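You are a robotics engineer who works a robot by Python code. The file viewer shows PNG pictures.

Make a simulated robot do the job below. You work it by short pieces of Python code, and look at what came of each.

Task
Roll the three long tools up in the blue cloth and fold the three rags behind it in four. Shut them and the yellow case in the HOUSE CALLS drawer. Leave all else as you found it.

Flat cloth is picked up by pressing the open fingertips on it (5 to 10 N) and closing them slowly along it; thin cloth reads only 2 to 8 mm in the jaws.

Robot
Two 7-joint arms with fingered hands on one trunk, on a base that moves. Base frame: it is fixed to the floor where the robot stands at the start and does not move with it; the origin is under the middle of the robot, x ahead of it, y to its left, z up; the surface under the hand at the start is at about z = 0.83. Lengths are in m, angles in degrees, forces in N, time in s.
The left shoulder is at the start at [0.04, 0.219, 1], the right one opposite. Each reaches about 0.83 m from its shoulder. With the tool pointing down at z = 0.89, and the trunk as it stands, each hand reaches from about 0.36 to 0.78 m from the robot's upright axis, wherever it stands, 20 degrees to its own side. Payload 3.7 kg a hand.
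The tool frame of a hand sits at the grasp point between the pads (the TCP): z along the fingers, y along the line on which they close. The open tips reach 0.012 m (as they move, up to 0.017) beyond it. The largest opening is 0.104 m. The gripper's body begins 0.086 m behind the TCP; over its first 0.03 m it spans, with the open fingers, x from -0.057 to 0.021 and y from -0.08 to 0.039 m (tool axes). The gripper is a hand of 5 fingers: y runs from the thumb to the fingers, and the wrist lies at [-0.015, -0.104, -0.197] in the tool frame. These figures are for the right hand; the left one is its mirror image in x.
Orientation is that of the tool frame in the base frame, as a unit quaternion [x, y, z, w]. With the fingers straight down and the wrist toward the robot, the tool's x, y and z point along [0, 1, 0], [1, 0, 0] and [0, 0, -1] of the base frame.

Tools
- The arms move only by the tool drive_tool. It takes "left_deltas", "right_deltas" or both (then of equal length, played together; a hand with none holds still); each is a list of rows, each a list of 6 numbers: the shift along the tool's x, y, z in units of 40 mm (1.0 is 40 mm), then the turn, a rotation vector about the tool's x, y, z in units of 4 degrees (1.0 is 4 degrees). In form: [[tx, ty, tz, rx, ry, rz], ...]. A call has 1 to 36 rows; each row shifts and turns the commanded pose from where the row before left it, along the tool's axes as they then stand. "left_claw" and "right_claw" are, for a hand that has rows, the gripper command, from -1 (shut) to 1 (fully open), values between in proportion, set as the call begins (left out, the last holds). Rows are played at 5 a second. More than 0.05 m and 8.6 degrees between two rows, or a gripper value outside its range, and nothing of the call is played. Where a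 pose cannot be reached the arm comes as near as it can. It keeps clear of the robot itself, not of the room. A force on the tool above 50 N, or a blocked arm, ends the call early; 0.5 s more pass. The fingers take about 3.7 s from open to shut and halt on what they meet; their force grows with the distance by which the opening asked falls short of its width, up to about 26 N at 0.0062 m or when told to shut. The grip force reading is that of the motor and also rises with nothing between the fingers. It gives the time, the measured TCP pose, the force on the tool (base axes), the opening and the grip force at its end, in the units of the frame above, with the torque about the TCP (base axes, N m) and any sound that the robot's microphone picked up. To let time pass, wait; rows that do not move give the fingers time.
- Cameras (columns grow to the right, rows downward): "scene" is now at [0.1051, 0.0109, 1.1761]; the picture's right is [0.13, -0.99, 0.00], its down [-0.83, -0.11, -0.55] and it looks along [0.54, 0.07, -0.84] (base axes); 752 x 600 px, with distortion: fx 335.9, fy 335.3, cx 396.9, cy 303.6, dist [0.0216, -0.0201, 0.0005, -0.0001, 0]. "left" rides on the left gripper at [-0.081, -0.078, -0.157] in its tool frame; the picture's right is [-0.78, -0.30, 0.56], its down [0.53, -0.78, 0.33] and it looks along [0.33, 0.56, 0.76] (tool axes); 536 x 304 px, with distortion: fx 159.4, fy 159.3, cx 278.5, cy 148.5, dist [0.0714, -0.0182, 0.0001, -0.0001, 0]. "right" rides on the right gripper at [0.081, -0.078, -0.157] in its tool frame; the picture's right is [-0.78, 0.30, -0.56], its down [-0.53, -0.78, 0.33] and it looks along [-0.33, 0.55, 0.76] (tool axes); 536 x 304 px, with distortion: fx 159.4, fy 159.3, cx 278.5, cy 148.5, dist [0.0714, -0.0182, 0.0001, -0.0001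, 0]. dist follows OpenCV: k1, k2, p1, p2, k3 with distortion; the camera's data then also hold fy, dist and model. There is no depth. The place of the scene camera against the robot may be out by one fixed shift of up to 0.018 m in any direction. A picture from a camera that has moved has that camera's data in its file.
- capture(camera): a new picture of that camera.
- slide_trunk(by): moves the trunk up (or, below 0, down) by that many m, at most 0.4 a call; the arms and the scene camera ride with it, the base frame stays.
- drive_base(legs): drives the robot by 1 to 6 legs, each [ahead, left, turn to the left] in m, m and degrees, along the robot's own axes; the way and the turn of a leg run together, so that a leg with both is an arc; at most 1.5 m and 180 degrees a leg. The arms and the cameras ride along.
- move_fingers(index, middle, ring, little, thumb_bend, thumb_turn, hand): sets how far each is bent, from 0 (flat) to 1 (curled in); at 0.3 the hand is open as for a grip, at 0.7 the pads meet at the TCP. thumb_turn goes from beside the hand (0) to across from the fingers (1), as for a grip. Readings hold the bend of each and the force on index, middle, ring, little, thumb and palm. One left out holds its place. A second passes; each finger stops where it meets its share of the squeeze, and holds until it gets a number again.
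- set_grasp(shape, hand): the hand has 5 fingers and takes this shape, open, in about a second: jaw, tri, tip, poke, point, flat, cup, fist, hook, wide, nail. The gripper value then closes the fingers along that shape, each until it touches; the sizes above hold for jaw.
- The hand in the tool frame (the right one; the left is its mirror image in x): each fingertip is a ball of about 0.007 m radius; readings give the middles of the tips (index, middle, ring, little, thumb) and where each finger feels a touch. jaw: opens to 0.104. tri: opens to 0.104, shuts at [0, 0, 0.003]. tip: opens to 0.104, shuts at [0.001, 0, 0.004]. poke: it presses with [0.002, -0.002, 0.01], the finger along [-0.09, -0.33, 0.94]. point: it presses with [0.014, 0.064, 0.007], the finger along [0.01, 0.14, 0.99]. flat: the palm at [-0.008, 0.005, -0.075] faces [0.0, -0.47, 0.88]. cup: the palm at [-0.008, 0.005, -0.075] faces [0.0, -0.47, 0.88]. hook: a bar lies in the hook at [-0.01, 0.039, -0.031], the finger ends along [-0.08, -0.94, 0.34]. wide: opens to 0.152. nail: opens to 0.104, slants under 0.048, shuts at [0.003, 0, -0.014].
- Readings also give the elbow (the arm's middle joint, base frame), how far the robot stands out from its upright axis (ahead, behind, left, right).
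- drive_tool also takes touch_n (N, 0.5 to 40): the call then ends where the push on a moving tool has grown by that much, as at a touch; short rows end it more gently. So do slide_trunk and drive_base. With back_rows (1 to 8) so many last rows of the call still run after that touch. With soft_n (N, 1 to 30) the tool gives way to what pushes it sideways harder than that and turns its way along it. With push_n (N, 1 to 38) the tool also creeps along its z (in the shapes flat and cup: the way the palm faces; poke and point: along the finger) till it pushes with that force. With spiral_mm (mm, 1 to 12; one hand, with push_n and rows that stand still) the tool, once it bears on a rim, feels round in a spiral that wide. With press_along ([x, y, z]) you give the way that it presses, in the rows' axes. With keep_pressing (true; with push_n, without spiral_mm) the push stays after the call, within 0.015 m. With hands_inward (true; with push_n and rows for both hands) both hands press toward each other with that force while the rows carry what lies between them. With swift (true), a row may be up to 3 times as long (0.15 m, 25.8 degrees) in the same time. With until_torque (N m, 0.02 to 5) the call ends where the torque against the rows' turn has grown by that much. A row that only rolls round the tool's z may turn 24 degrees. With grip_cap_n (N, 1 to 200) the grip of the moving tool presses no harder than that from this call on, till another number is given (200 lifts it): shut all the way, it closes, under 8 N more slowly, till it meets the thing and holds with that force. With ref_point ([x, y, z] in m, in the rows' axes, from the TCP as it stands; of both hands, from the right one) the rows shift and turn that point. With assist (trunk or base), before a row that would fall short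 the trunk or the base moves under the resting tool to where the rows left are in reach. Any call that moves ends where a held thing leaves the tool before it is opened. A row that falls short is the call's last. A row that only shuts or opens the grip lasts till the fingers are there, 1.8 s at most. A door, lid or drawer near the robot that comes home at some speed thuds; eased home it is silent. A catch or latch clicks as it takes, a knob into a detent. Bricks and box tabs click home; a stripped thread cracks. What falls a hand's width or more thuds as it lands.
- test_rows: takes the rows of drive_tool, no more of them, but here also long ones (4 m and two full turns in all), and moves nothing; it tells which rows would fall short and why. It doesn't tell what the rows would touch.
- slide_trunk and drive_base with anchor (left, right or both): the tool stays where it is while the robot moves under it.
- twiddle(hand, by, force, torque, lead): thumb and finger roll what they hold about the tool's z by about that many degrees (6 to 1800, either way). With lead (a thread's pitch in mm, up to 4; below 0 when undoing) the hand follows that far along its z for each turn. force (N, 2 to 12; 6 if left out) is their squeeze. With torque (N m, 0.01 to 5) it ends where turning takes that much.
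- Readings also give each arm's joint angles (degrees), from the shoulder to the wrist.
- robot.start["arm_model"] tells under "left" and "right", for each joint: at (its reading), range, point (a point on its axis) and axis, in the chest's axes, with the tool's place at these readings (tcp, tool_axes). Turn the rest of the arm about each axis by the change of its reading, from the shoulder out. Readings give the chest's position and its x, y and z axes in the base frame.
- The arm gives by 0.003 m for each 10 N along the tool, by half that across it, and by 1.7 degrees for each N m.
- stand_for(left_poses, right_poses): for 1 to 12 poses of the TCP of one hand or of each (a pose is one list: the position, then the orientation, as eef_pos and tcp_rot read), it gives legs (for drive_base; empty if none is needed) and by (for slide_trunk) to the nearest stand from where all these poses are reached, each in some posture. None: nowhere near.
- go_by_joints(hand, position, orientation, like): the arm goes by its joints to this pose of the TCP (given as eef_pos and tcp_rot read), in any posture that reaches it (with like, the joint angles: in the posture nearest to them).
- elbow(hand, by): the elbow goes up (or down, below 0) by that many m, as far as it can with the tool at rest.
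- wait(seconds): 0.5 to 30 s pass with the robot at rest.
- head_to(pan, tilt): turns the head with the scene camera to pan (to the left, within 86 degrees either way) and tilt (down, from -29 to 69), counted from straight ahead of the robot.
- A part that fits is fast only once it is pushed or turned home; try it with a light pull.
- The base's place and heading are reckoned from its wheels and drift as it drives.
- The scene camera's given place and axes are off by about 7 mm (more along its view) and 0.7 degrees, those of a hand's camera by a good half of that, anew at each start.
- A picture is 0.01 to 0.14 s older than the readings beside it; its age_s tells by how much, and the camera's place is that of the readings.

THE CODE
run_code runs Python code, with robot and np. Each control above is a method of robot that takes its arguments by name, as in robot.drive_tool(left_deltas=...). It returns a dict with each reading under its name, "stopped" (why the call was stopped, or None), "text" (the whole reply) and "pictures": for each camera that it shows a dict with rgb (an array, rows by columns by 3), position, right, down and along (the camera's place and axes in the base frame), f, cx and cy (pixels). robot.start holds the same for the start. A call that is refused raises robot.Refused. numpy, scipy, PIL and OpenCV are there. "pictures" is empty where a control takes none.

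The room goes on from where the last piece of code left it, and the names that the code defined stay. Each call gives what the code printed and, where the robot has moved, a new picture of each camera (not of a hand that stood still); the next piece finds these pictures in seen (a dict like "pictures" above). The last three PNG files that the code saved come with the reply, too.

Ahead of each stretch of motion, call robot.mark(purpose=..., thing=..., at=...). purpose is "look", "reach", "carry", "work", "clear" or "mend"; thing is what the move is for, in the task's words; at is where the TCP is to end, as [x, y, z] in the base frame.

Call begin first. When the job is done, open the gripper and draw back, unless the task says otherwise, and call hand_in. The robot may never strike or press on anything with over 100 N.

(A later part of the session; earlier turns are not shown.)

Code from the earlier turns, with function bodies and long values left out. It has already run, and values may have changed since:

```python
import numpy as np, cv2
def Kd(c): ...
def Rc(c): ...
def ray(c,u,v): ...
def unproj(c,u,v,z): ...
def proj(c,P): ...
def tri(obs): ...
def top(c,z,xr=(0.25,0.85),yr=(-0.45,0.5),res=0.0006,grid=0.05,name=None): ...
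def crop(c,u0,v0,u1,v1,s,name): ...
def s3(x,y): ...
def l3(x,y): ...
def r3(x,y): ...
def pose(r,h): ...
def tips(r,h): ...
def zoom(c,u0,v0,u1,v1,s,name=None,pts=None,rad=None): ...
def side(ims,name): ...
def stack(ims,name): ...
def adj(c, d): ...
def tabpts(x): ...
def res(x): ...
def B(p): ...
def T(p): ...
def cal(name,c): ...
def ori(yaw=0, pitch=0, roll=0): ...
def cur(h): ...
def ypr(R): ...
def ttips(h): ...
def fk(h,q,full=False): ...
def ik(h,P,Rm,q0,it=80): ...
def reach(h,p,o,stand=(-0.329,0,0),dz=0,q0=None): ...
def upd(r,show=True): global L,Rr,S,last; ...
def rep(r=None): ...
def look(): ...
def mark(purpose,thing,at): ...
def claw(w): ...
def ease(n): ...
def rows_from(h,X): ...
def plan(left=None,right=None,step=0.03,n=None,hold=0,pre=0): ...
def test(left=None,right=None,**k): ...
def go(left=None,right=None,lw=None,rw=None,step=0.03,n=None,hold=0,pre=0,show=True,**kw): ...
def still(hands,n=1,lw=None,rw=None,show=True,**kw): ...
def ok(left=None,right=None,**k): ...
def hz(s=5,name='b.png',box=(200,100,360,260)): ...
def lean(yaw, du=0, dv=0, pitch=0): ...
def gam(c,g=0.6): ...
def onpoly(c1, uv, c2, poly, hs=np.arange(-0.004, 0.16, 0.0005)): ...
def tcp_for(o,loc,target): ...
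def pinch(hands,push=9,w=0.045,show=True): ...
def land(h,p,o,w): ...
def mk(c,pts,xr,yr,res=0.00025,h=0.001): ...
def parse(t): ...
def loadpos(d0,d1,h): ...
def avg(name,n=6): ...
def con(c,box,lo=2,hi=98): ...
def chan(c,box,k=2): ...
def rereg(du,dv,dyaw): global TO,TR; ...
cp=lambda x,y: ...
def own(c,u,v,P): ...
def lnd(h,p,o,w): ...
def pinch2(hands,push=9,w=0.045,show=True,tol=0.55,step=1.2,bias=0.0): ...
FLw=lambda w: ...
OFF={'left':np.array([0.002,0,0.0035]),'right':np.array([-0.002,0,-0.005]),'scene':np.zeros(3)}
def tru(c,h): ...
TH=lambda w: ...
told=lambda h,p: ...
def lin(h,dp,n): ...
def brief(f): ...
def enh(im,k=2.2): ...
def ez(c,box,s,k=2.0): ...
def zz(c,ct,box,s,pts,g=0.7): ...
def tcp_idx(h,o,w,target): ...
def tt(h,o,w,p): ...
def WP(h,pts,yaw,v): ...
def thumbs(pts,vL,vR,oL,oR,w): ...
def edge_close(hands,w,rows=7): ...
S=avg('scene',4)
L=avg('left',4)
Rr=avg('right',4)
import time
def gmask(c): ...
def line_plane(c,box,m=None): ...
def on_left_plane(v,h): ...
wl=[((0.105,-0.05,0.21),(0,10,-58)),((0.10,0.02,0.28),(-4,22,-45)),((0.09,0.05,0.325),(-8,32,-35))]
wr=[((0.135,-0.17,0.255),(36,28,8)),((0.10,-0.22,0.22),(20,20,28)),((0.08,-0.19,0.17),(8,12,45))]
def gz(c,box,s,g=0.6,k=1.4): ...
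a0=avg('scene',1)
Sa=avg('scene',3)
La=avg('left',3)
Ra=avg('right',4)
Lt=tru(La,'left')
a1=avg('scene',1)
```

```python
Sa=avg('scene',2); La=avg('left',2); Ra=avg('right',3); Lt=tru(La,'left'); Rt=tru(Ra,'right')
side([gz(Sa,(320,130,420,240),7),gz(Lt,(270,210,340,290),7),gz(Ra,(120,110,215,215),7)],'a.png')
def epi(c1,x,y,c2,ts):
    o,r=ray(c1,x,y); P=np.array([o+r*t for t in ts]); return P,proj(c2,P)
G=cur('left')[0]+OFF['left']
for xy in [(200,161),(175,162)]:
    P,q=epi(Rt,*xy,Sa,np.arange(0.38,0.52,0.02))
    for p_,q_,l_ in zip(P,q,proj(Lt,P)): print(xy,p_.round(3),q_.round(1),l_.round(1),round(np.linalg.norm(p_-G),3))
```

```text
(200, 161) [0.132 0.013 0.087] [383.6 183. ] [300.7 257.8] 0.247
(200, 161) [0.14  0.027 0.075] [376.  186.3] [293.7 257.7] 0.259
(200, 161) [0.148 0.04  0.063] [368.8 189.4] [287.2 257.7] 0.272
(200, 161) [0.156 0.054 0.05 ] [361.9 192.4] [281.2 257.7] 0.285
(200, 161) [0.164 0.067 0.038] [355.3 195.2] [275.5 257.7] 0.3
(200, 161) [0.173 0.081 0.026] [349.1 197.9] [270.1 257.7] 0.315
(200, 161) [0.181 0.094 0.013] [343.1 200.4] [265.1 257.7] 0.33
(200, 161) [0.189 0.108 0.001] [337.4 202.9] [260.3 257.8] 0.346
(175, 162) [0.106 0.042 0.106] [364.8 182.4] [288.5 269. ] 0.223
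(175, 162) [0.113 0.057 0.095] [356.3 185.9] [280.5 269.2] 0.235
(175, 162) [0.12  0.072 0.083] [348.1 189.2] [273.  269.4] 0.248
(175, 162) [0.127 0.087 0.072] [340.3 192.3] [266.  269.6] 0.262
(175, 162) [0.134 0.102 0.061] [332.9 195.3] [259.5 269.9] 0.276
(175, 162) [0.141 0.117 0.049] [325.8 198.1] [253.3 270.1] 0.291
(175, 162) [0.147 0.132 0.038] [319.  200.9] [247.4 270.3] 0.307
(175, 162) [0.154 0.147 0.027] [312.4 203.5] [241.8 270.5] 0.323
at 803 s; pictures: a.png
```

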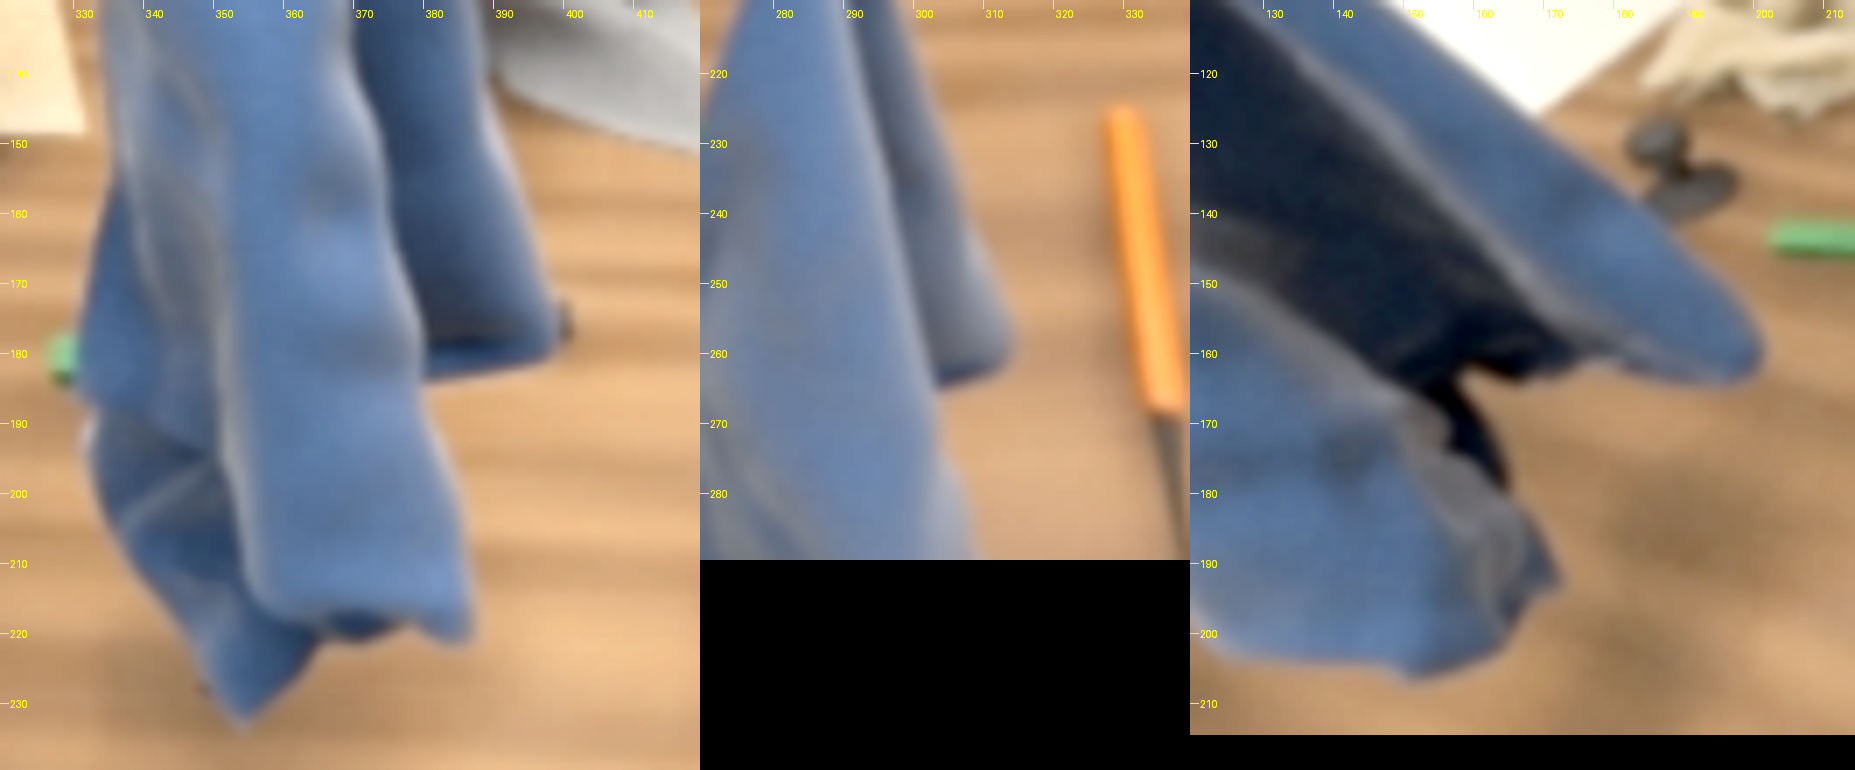

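```python
def diag(o,h='left'):
    s=-1 if h=='left' else 1
    d=ori(*o).apply([s,0,1])/2**.5; return round(np.degrees(np.arctan2(d[1],d[0]))),round(np.degrees(np.arcsin(d[2])))
print(diag((-8,32,-35)))
for p in [(0.12,0.10,0.33),(0.15,0.13,0.33)]:
  for o in [(25,50,30),(30,60,10),(35,70,0),(45,70,-10),(45,60,-20),(55,70,-10),(20,70,30),(40,80,0),(60,60,-20)]:
    t=robot.test_rows(**plan([(p,o)],None))['text']
    print(p,o,diag(o),t.split('\n')[0][:150])
```

```text
(-76, -5)
(0.12, 0.1, 0.33) (25, 50, 30) (-10, -48) every row is in reach
(0.12, 0.1, 0.33) (30, 60, 10) (-16, -28) every row is in reach
(0.12, 0.1, 0.33) (35, 70, 0) (-12, -14) every row is in reach
(0.12, 0.1, 0.33) (45, 70, -10) (-3, -7) every row is in reach
(0.12, 0.1, 0.33) (45, 60, -20) (-7, -5) every row is in reach
(0.12, 0.1, 0.33) (55, 70, -10) (7, -7) every row is in reach
(0.12, 0.1, 0.33) (20, 70, 30) (-16, -34) every row is in reach
(0.12, 0.1, 0.33) (40, 80, 0) (-5, -7) every row is in reach
(0.12, 0.1, 0.33) (60, 60, -20) (8, -5) every row is in reach
(0.15, 0.13, 0.33) (25, 50, 30) (-10, -48) every row is in reach
(0.15, 0.13, 0.33) (30, 60, 10) (-16, -28) every row is in reach
(0.15, 0.13, 0.33) (35, 70, 0) (-12, -14) every row is in reach
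(0.15, 0.13, 0.33) (45, 70, -10) (-3, -7) every row is in reach
(0.15, 0.13, 0.33) (45, 60, -20) (-7, -5) every row is in reach
(0.15, 0.13, 0.33) (55, 70, -10) (7, -7) every row is in reach
(0.15, 0.13, 0.33) (20, 70, 30) (-16, -34) every row is in reach
(0.15, 0.13, 0.33) (40, 80, 0) (-5, -7) every row is in reach
(0.15, 0.13, 0.33) (60, 60, -20) (8, -5) every row is in reach
at 806 s; pictures: scene
```

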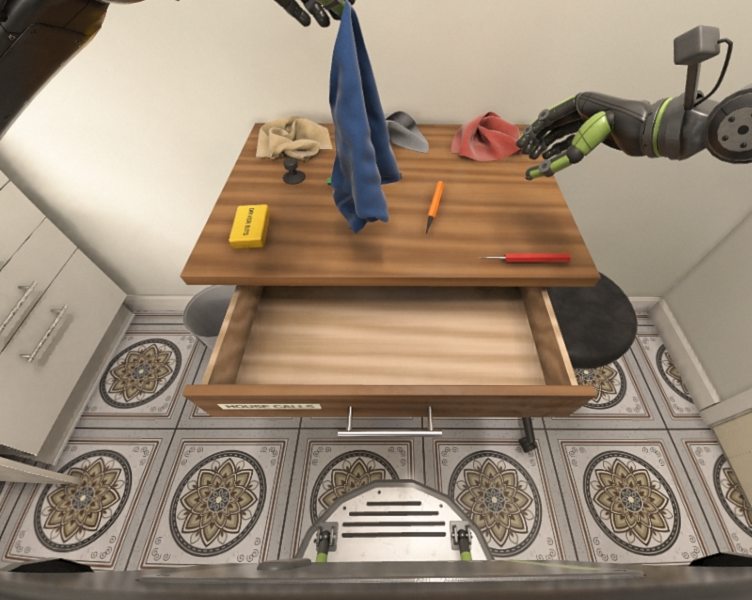

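```python
o=(48,52,22); print(diag(o))
wl=[((0.11,0.075,0.335),(20,44,-8)),((0.125,0.09,0.335),(44,51,18)),((0.125,0.09,0.305),o)]
mark('mend','blue cloth',wl[-1][0])
if ok(left=wl): go(left=wl,step=0.025,hold=2)
time.sleep(1.5)
Sa=avg('scene',2); La=avg('left',2); Ra=avg('right',3); Lt=tru(La,'left'); Rt=tru(Ra,'right')
side([gz(Sa,(280,0,420,250),5),gz(Ra,(0,0,210,220),5)],'a.png')
gz(La,(180,100,420,304),5).save('b.png')
```

```text
(7, -42)
 t810.0 L [0.125  0.0895 0.3055] [47.9 51.7 21.9] F [-0.8  0.4 -0.4] w 0.0 g 25.8 ff [0.1, 0.0, 0.0, 0.1, 0.1, 0.1] q [ 118   -2 -112   75   41 -115   82]
 t810.0 R [ 0.0795 -0.191   0.1709] [ 8.  11.8 44.6] F [-0.3 -0.2  0.1] w 0.0424 g 0.1 ff [0.0, 0.0, 0.0, 0.1, 0.0, 0.0] q [ 67  63 -54 105  86 -44  50]
   left_mean force : [-0.37, 0.83, -0.06]
   right_mean force : [-0.39, -0.13, 0.18]
   left joints allow a turn about the tool's z of : [140.0, -30.0]
at 812 s; pictures: scene, left, a.png, b.png
```

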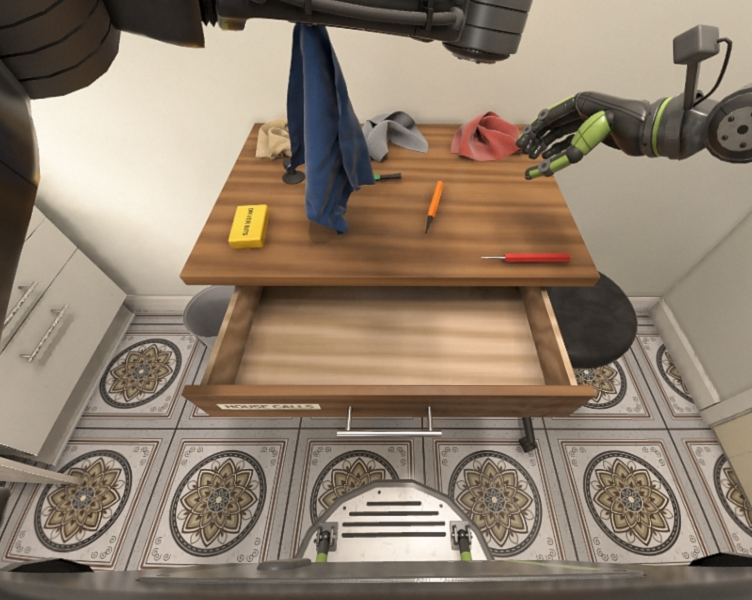

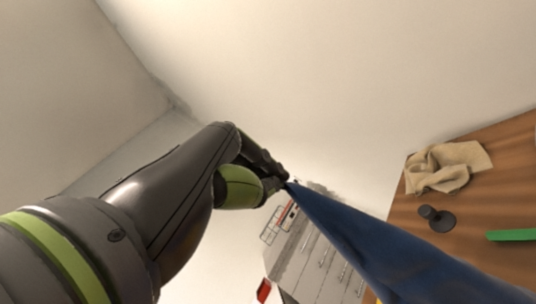

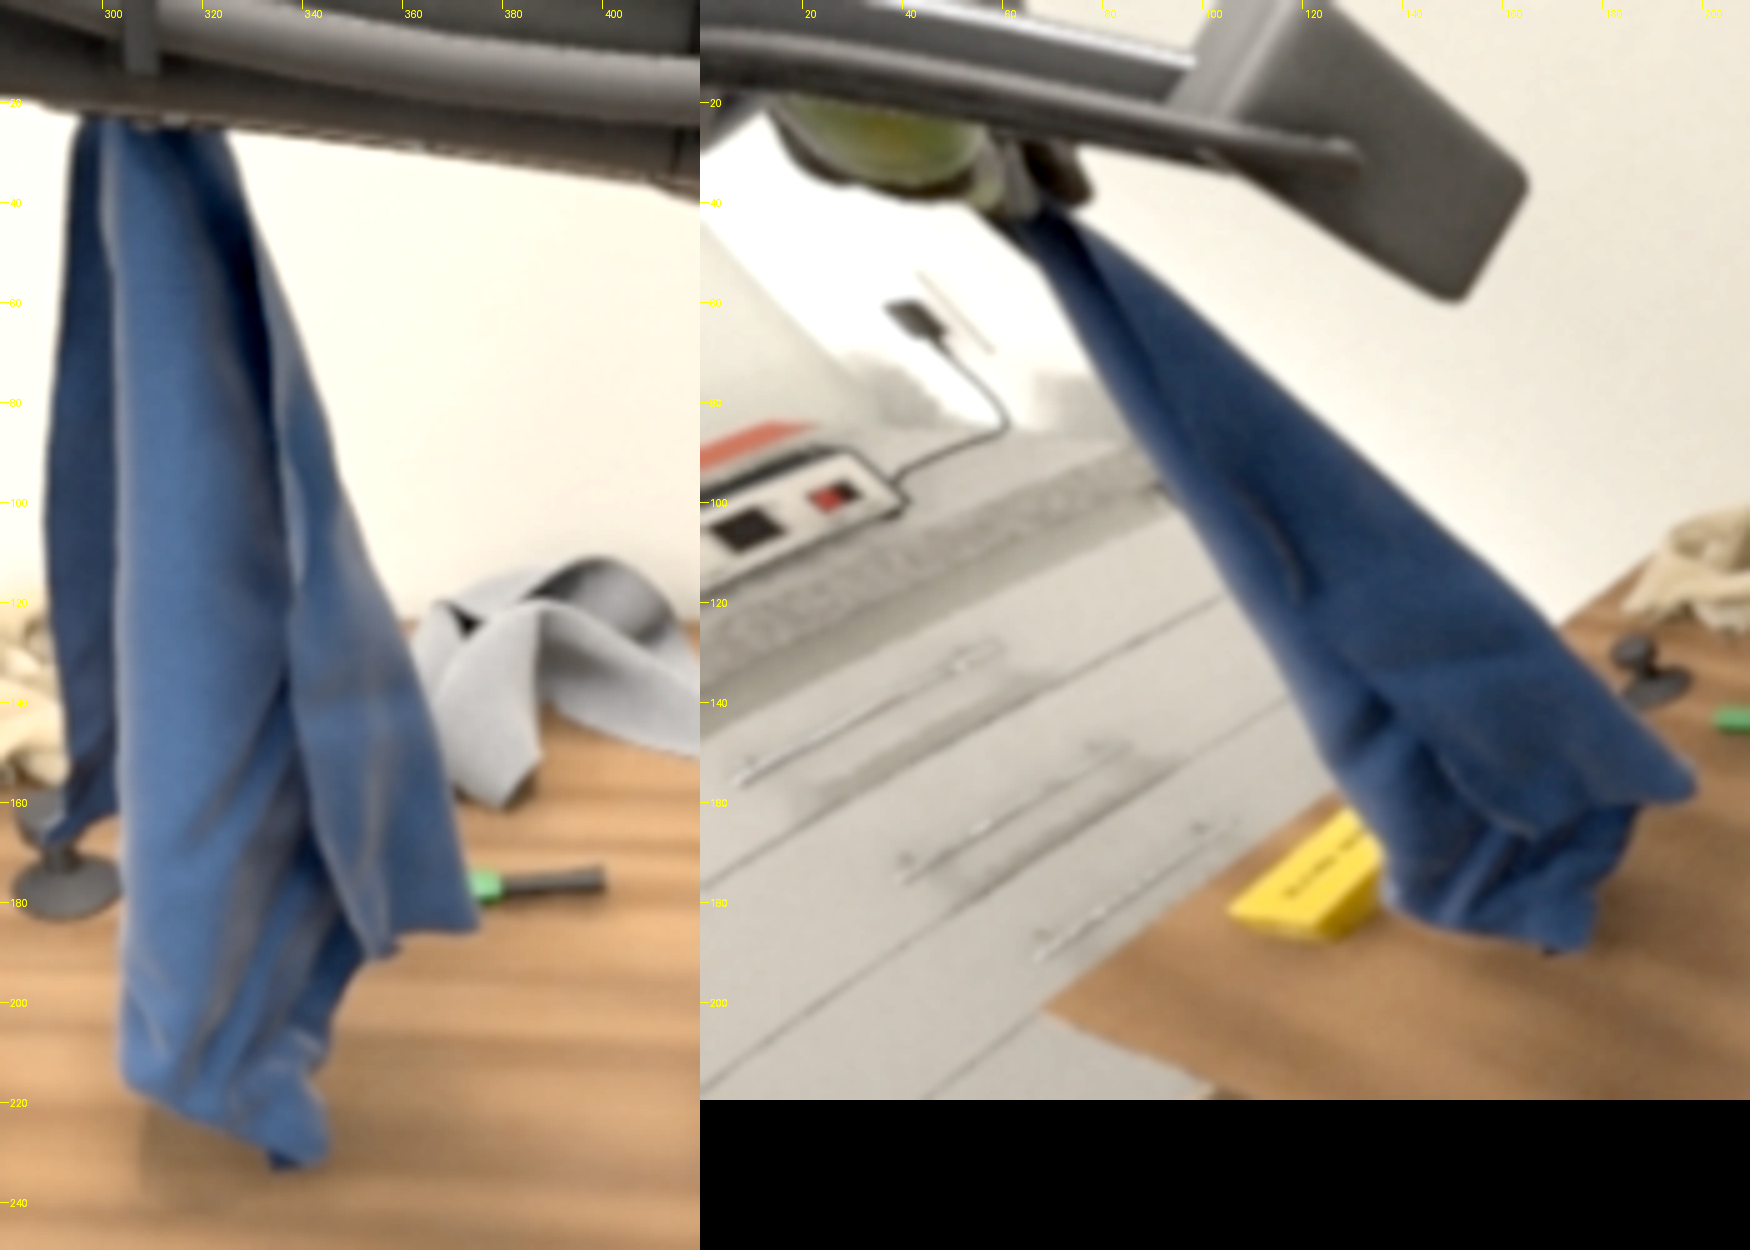

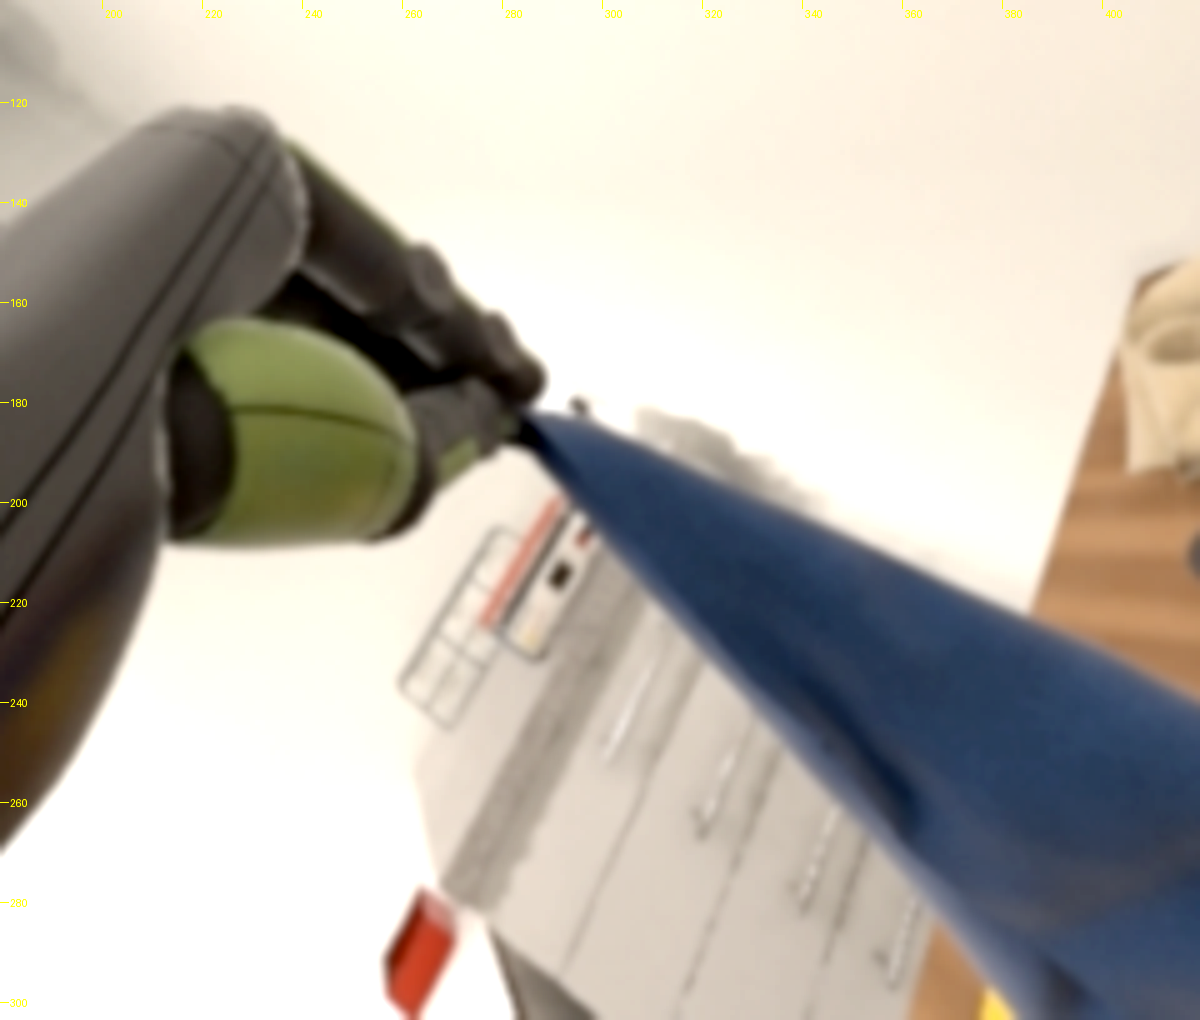

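```python
Sa=avg('scene',3); Ra=avg('right',6); Rt=tru(Ra,'right')
side([gz(Sa,(300,110,390,240),9,0.55,1.6),gz(Ra,(120,100,210,200),10,0.5,1.8)],'a.png')
G=cur('left')[0]+OFF['left']
for nm,ob in dict(corner=[(Sa,354,191),(Rt,166,167)],fold=[(Sa,375,185),(Rt,198,157)],edge=[(Sa,342,165),(Rt,146,151)],kink=[(Sa,338,115),(Rt,119,118)],ridge=[(Sa,305,215),(Rt,138,180)],tip=[(Sa,343,230),(Rt,176,188)]).items():
    P,e=tri(ob); print(nm,P.round(4),e,round(np.linalg.norm(P-G),3))
```

```text
corner [0.0951 0.0587 0.0985] [0.0008, 0.0008] 0.215
fold [0.1416 0.0288 0.0803] [0.0039, 0.0039] 0.237
edge [0.0955 0.0719 0.1417] [0.0004, 0.0004] 0.171
kink [0.1006 0.069  0.2095] [0.0014, 0.0014] 0.105
ridge [0.0719 0.1383 0.0663] [0.0018, 0.0018] 0.254
tip [0.0905 0.0852 0.0206] [0.0007, 0.0007] 0.291
at 815 s; pictures: a.png
```

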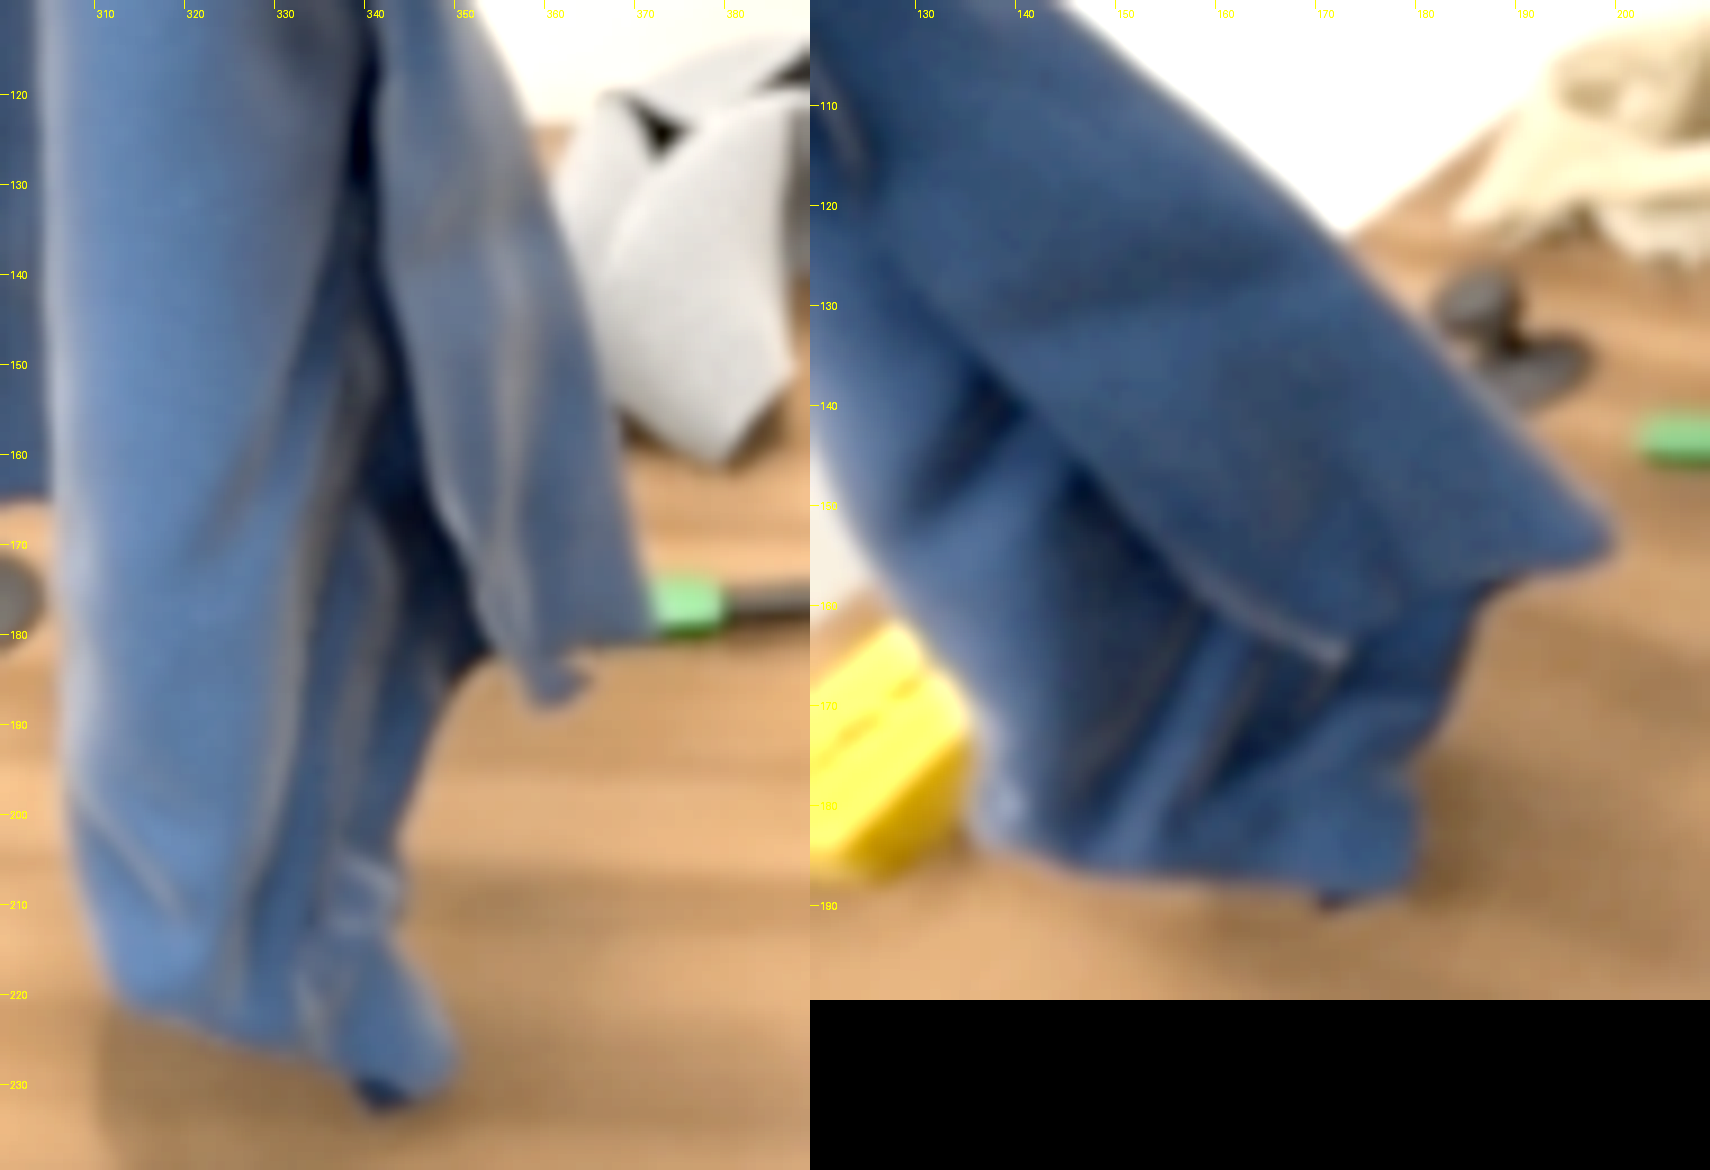

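```python
o=(-58,0,62); R_=ori(*o)
C=np.array([0.099,0.054,0.096]); tgt=C+R_.apply([0.012,0.006,0.012]); pre_=tgt-R_.apply([0,0,0.05])
wr=[((0.06,-0.09,0.145),(-22,6,55)),(told('right',pre_),o)]
print(tgt,pre_)
mark('mend','blue cloth',told('right',tgt))
if ok(right=wr+[(told('right',tgt),o)]): go(right=wr,step=0.035,rw=0.042)
Sa=avg('scene',2); Ra=avg('right',3); Rt=tru(Ra,'right')
side([gz(Sa,(300,110,410,240),8,0.55,1.6),gz(Ra,(180,60,340,230),6,0.5,1.8)],'a.png')
```

```text
[0.1159 0.0575 0.101 ] [0.0785 0.0341 0.1244]
 t818.3 L [0.125  0.0905 0.3051] [48.  51.7 22. ] F [-0.5  0.9 -0.4] w 0.0 g 26.4 ff [0.0, 0.0, 0.0, 0.0, 0.0, 0.0] q [ 118   -2 -112   74   41 -115   82]
 t818.3 R [0.0822 0.0351 0.1294] [-58.3  -0.5  62. ] F [-0.9  0.   0.4] w 0.0424 g 0.0 ff [0.0, 0.0, 0.1, 0.0, 0.0, 0.0] q [  59    8  -68  108   -8 -104  142]
   right joints allow a turn about the tool's z of : [40.0, -150.0]
at 819 s; pictures: scene, right, a.png
```

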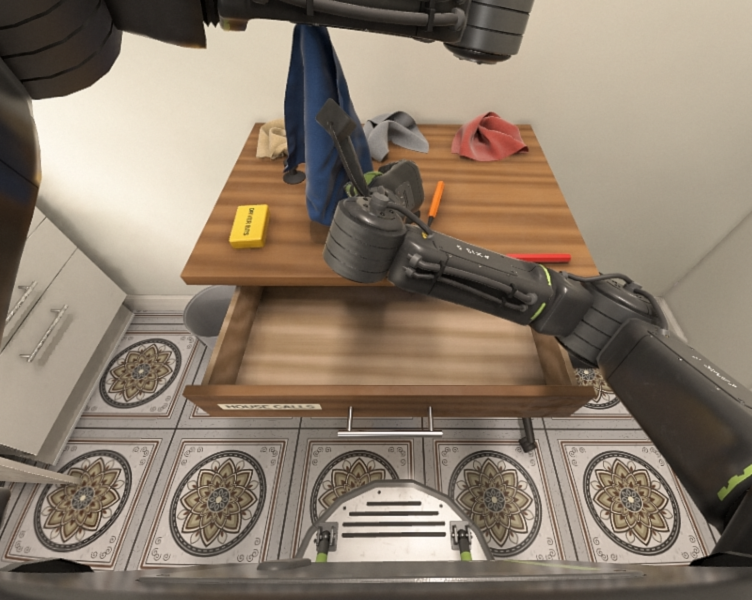

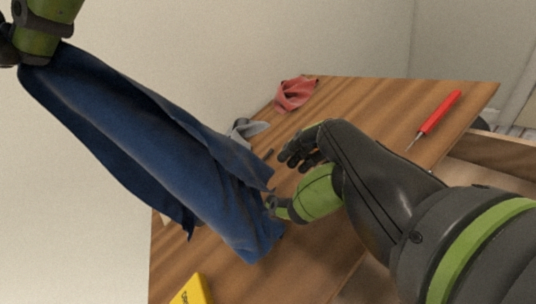

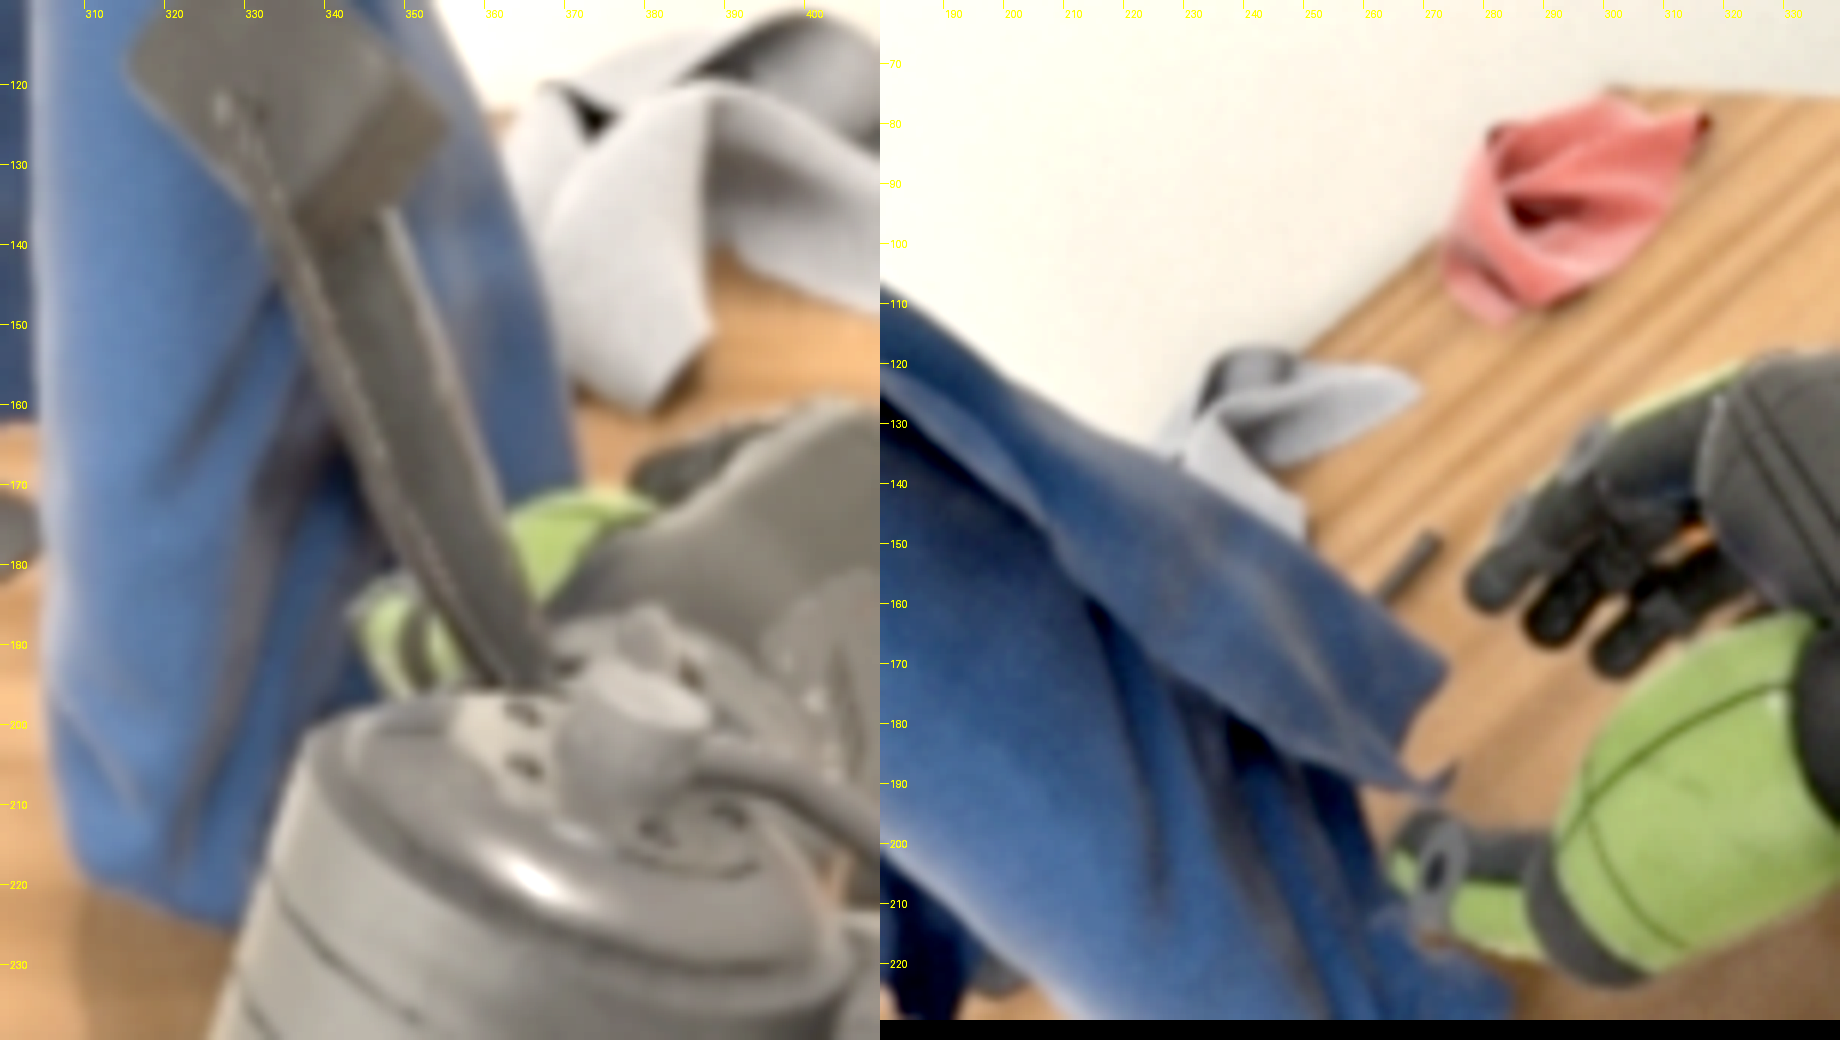

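```python
o_,r_=ray(Rt,269,191); t_=(C-o_)@r_; C2=o_+r_*t_; print(C,C2,np.linalg.norm(C2-G))
o_,r_=ray(Rt,273,170); F_=np.array([0.142,0.033,0.08]); print(o_+r_*((F_-o_)@r_))
tgt=C2+R_.apply([0.013,0.003,0.011]); print(tgt)
go(right=[(told('right',tgt),o)],step=0.014)
Ra=avg('right',3); Rt=tru(Ra,'right')
side([gz(S,(300,110,410,240),8,0.55,1.6),gz(Ra,(200,90,340,230),7,0.5,1.8)],'a.png')
```

```text
[0.099 0.054 0.096] [0.1004 0.056  0.0973] 0.21601066010374514
[0.1406 0.0291 0.079 ]
[0.1154 0.0618 0.1036]
 t823.1 L [0.125  0.0906 0.3051] [48.  51.7 22. ] F [-0.4  0.7 -0.1] w 0.0 g 26.0 ff [0.1, 0.0, 0.0, 0.0, 0.0, 0.1] q [ 118   -2 -112   75   41 -115   82]
 t823.1 R [0.118  0.0613 0.1083] [-57.3   0.8  62. ] F [-0.8 -0.1  0.7] w 0.0424 g 0.1 ff [0.0, 0.1, 0.0, 0.0, 0.1, 0.1] q [ 59   3 -69  96 -10 -97 144]
   right joints allow a turn about the tool's z of : [70.0, -200.0]
at 823 s; pictures: scene, right, a.png
```

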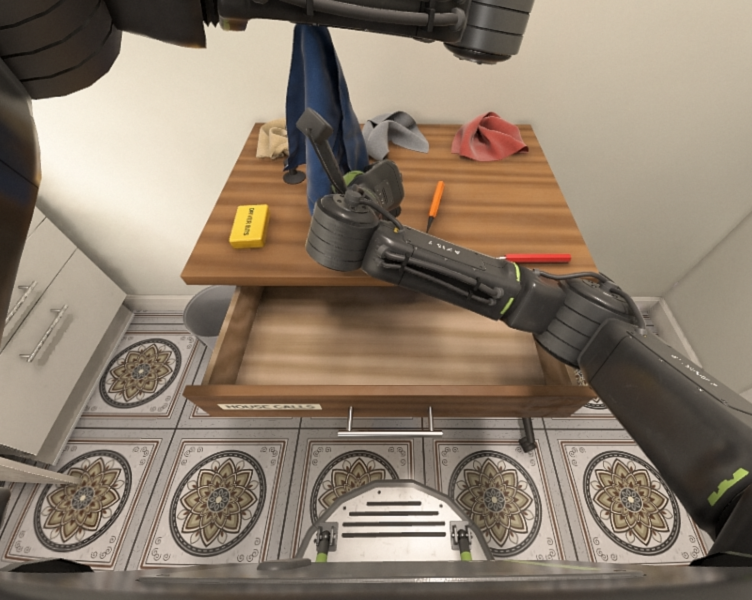

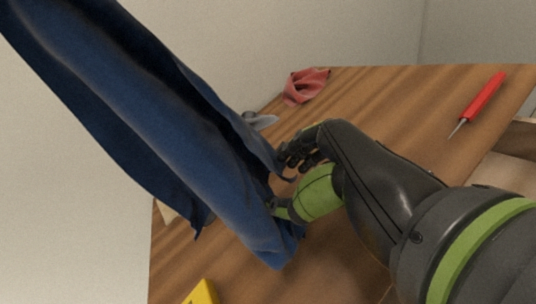

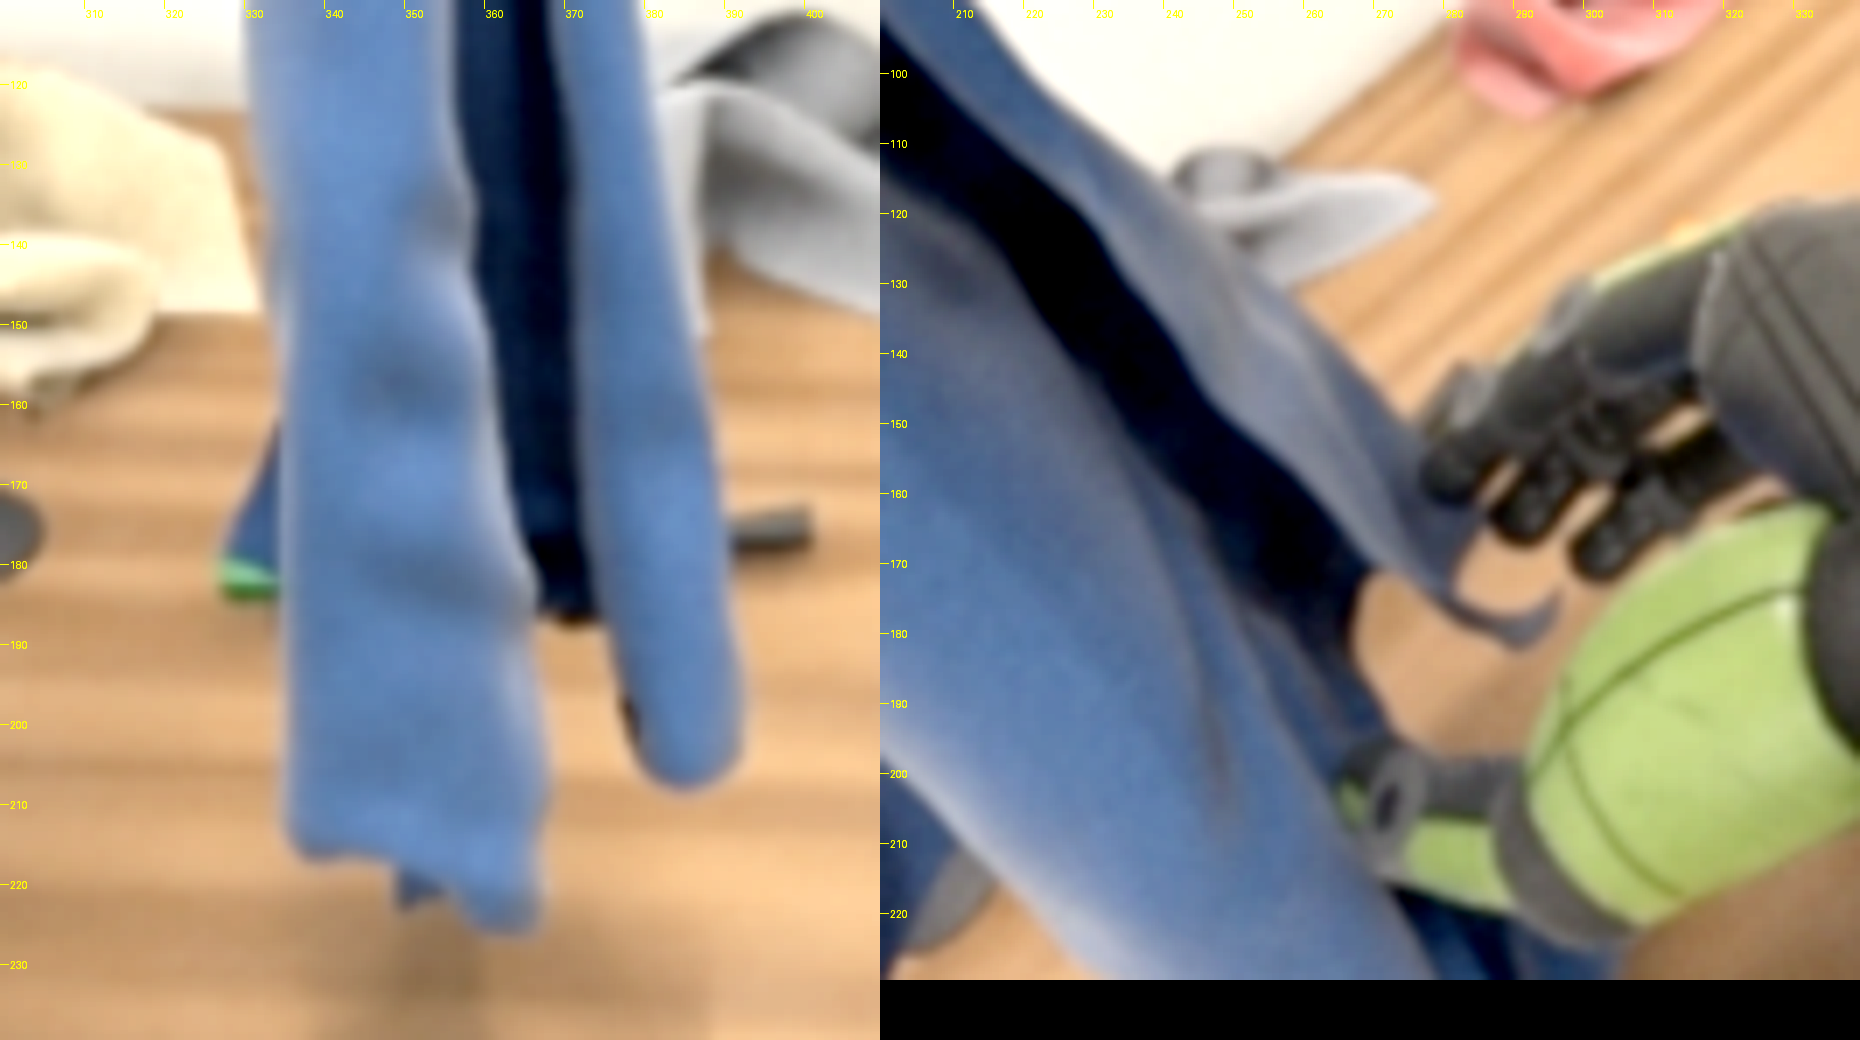

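```python
r=still(['right'],8,rw=0)
look()
side([gz(S,(300,110,410,240),8,0.55,1.6),gz(Rr,(200,90,340,230),7,0.5,1.8)],'a.png')
```

```text
t827.6 L [0.1251 0.0905 0.3051] [48.  51.8 21.9] F [0.1 0.8 0. ] w 0.0 g 25.6 ff [0.0, 0.1, 0.0, 0.0, 0.0, 0.1] q [ 118   -2 -112   74   41 -115   82]
 t827.6 R [0.1179 0.0611 0.1084] [-57.3   0.8  62. ] F [-0.7 -0.1  0.7] w 0.0 g 26.1 ff [0.0, 0.0, 0.0, 0.0, 0.0, 0.0] q [ 59   3 -69  96 -10 -97 144]
   left_mean force : [-0.11, 0.82, -0.05]
   right_mean force : [-0.74, -0.02, 0.64]
   right joints allow a turn about the tool's z of : [70.0, -200.0]
at 828 s; pictures: scene, right, a.png
```

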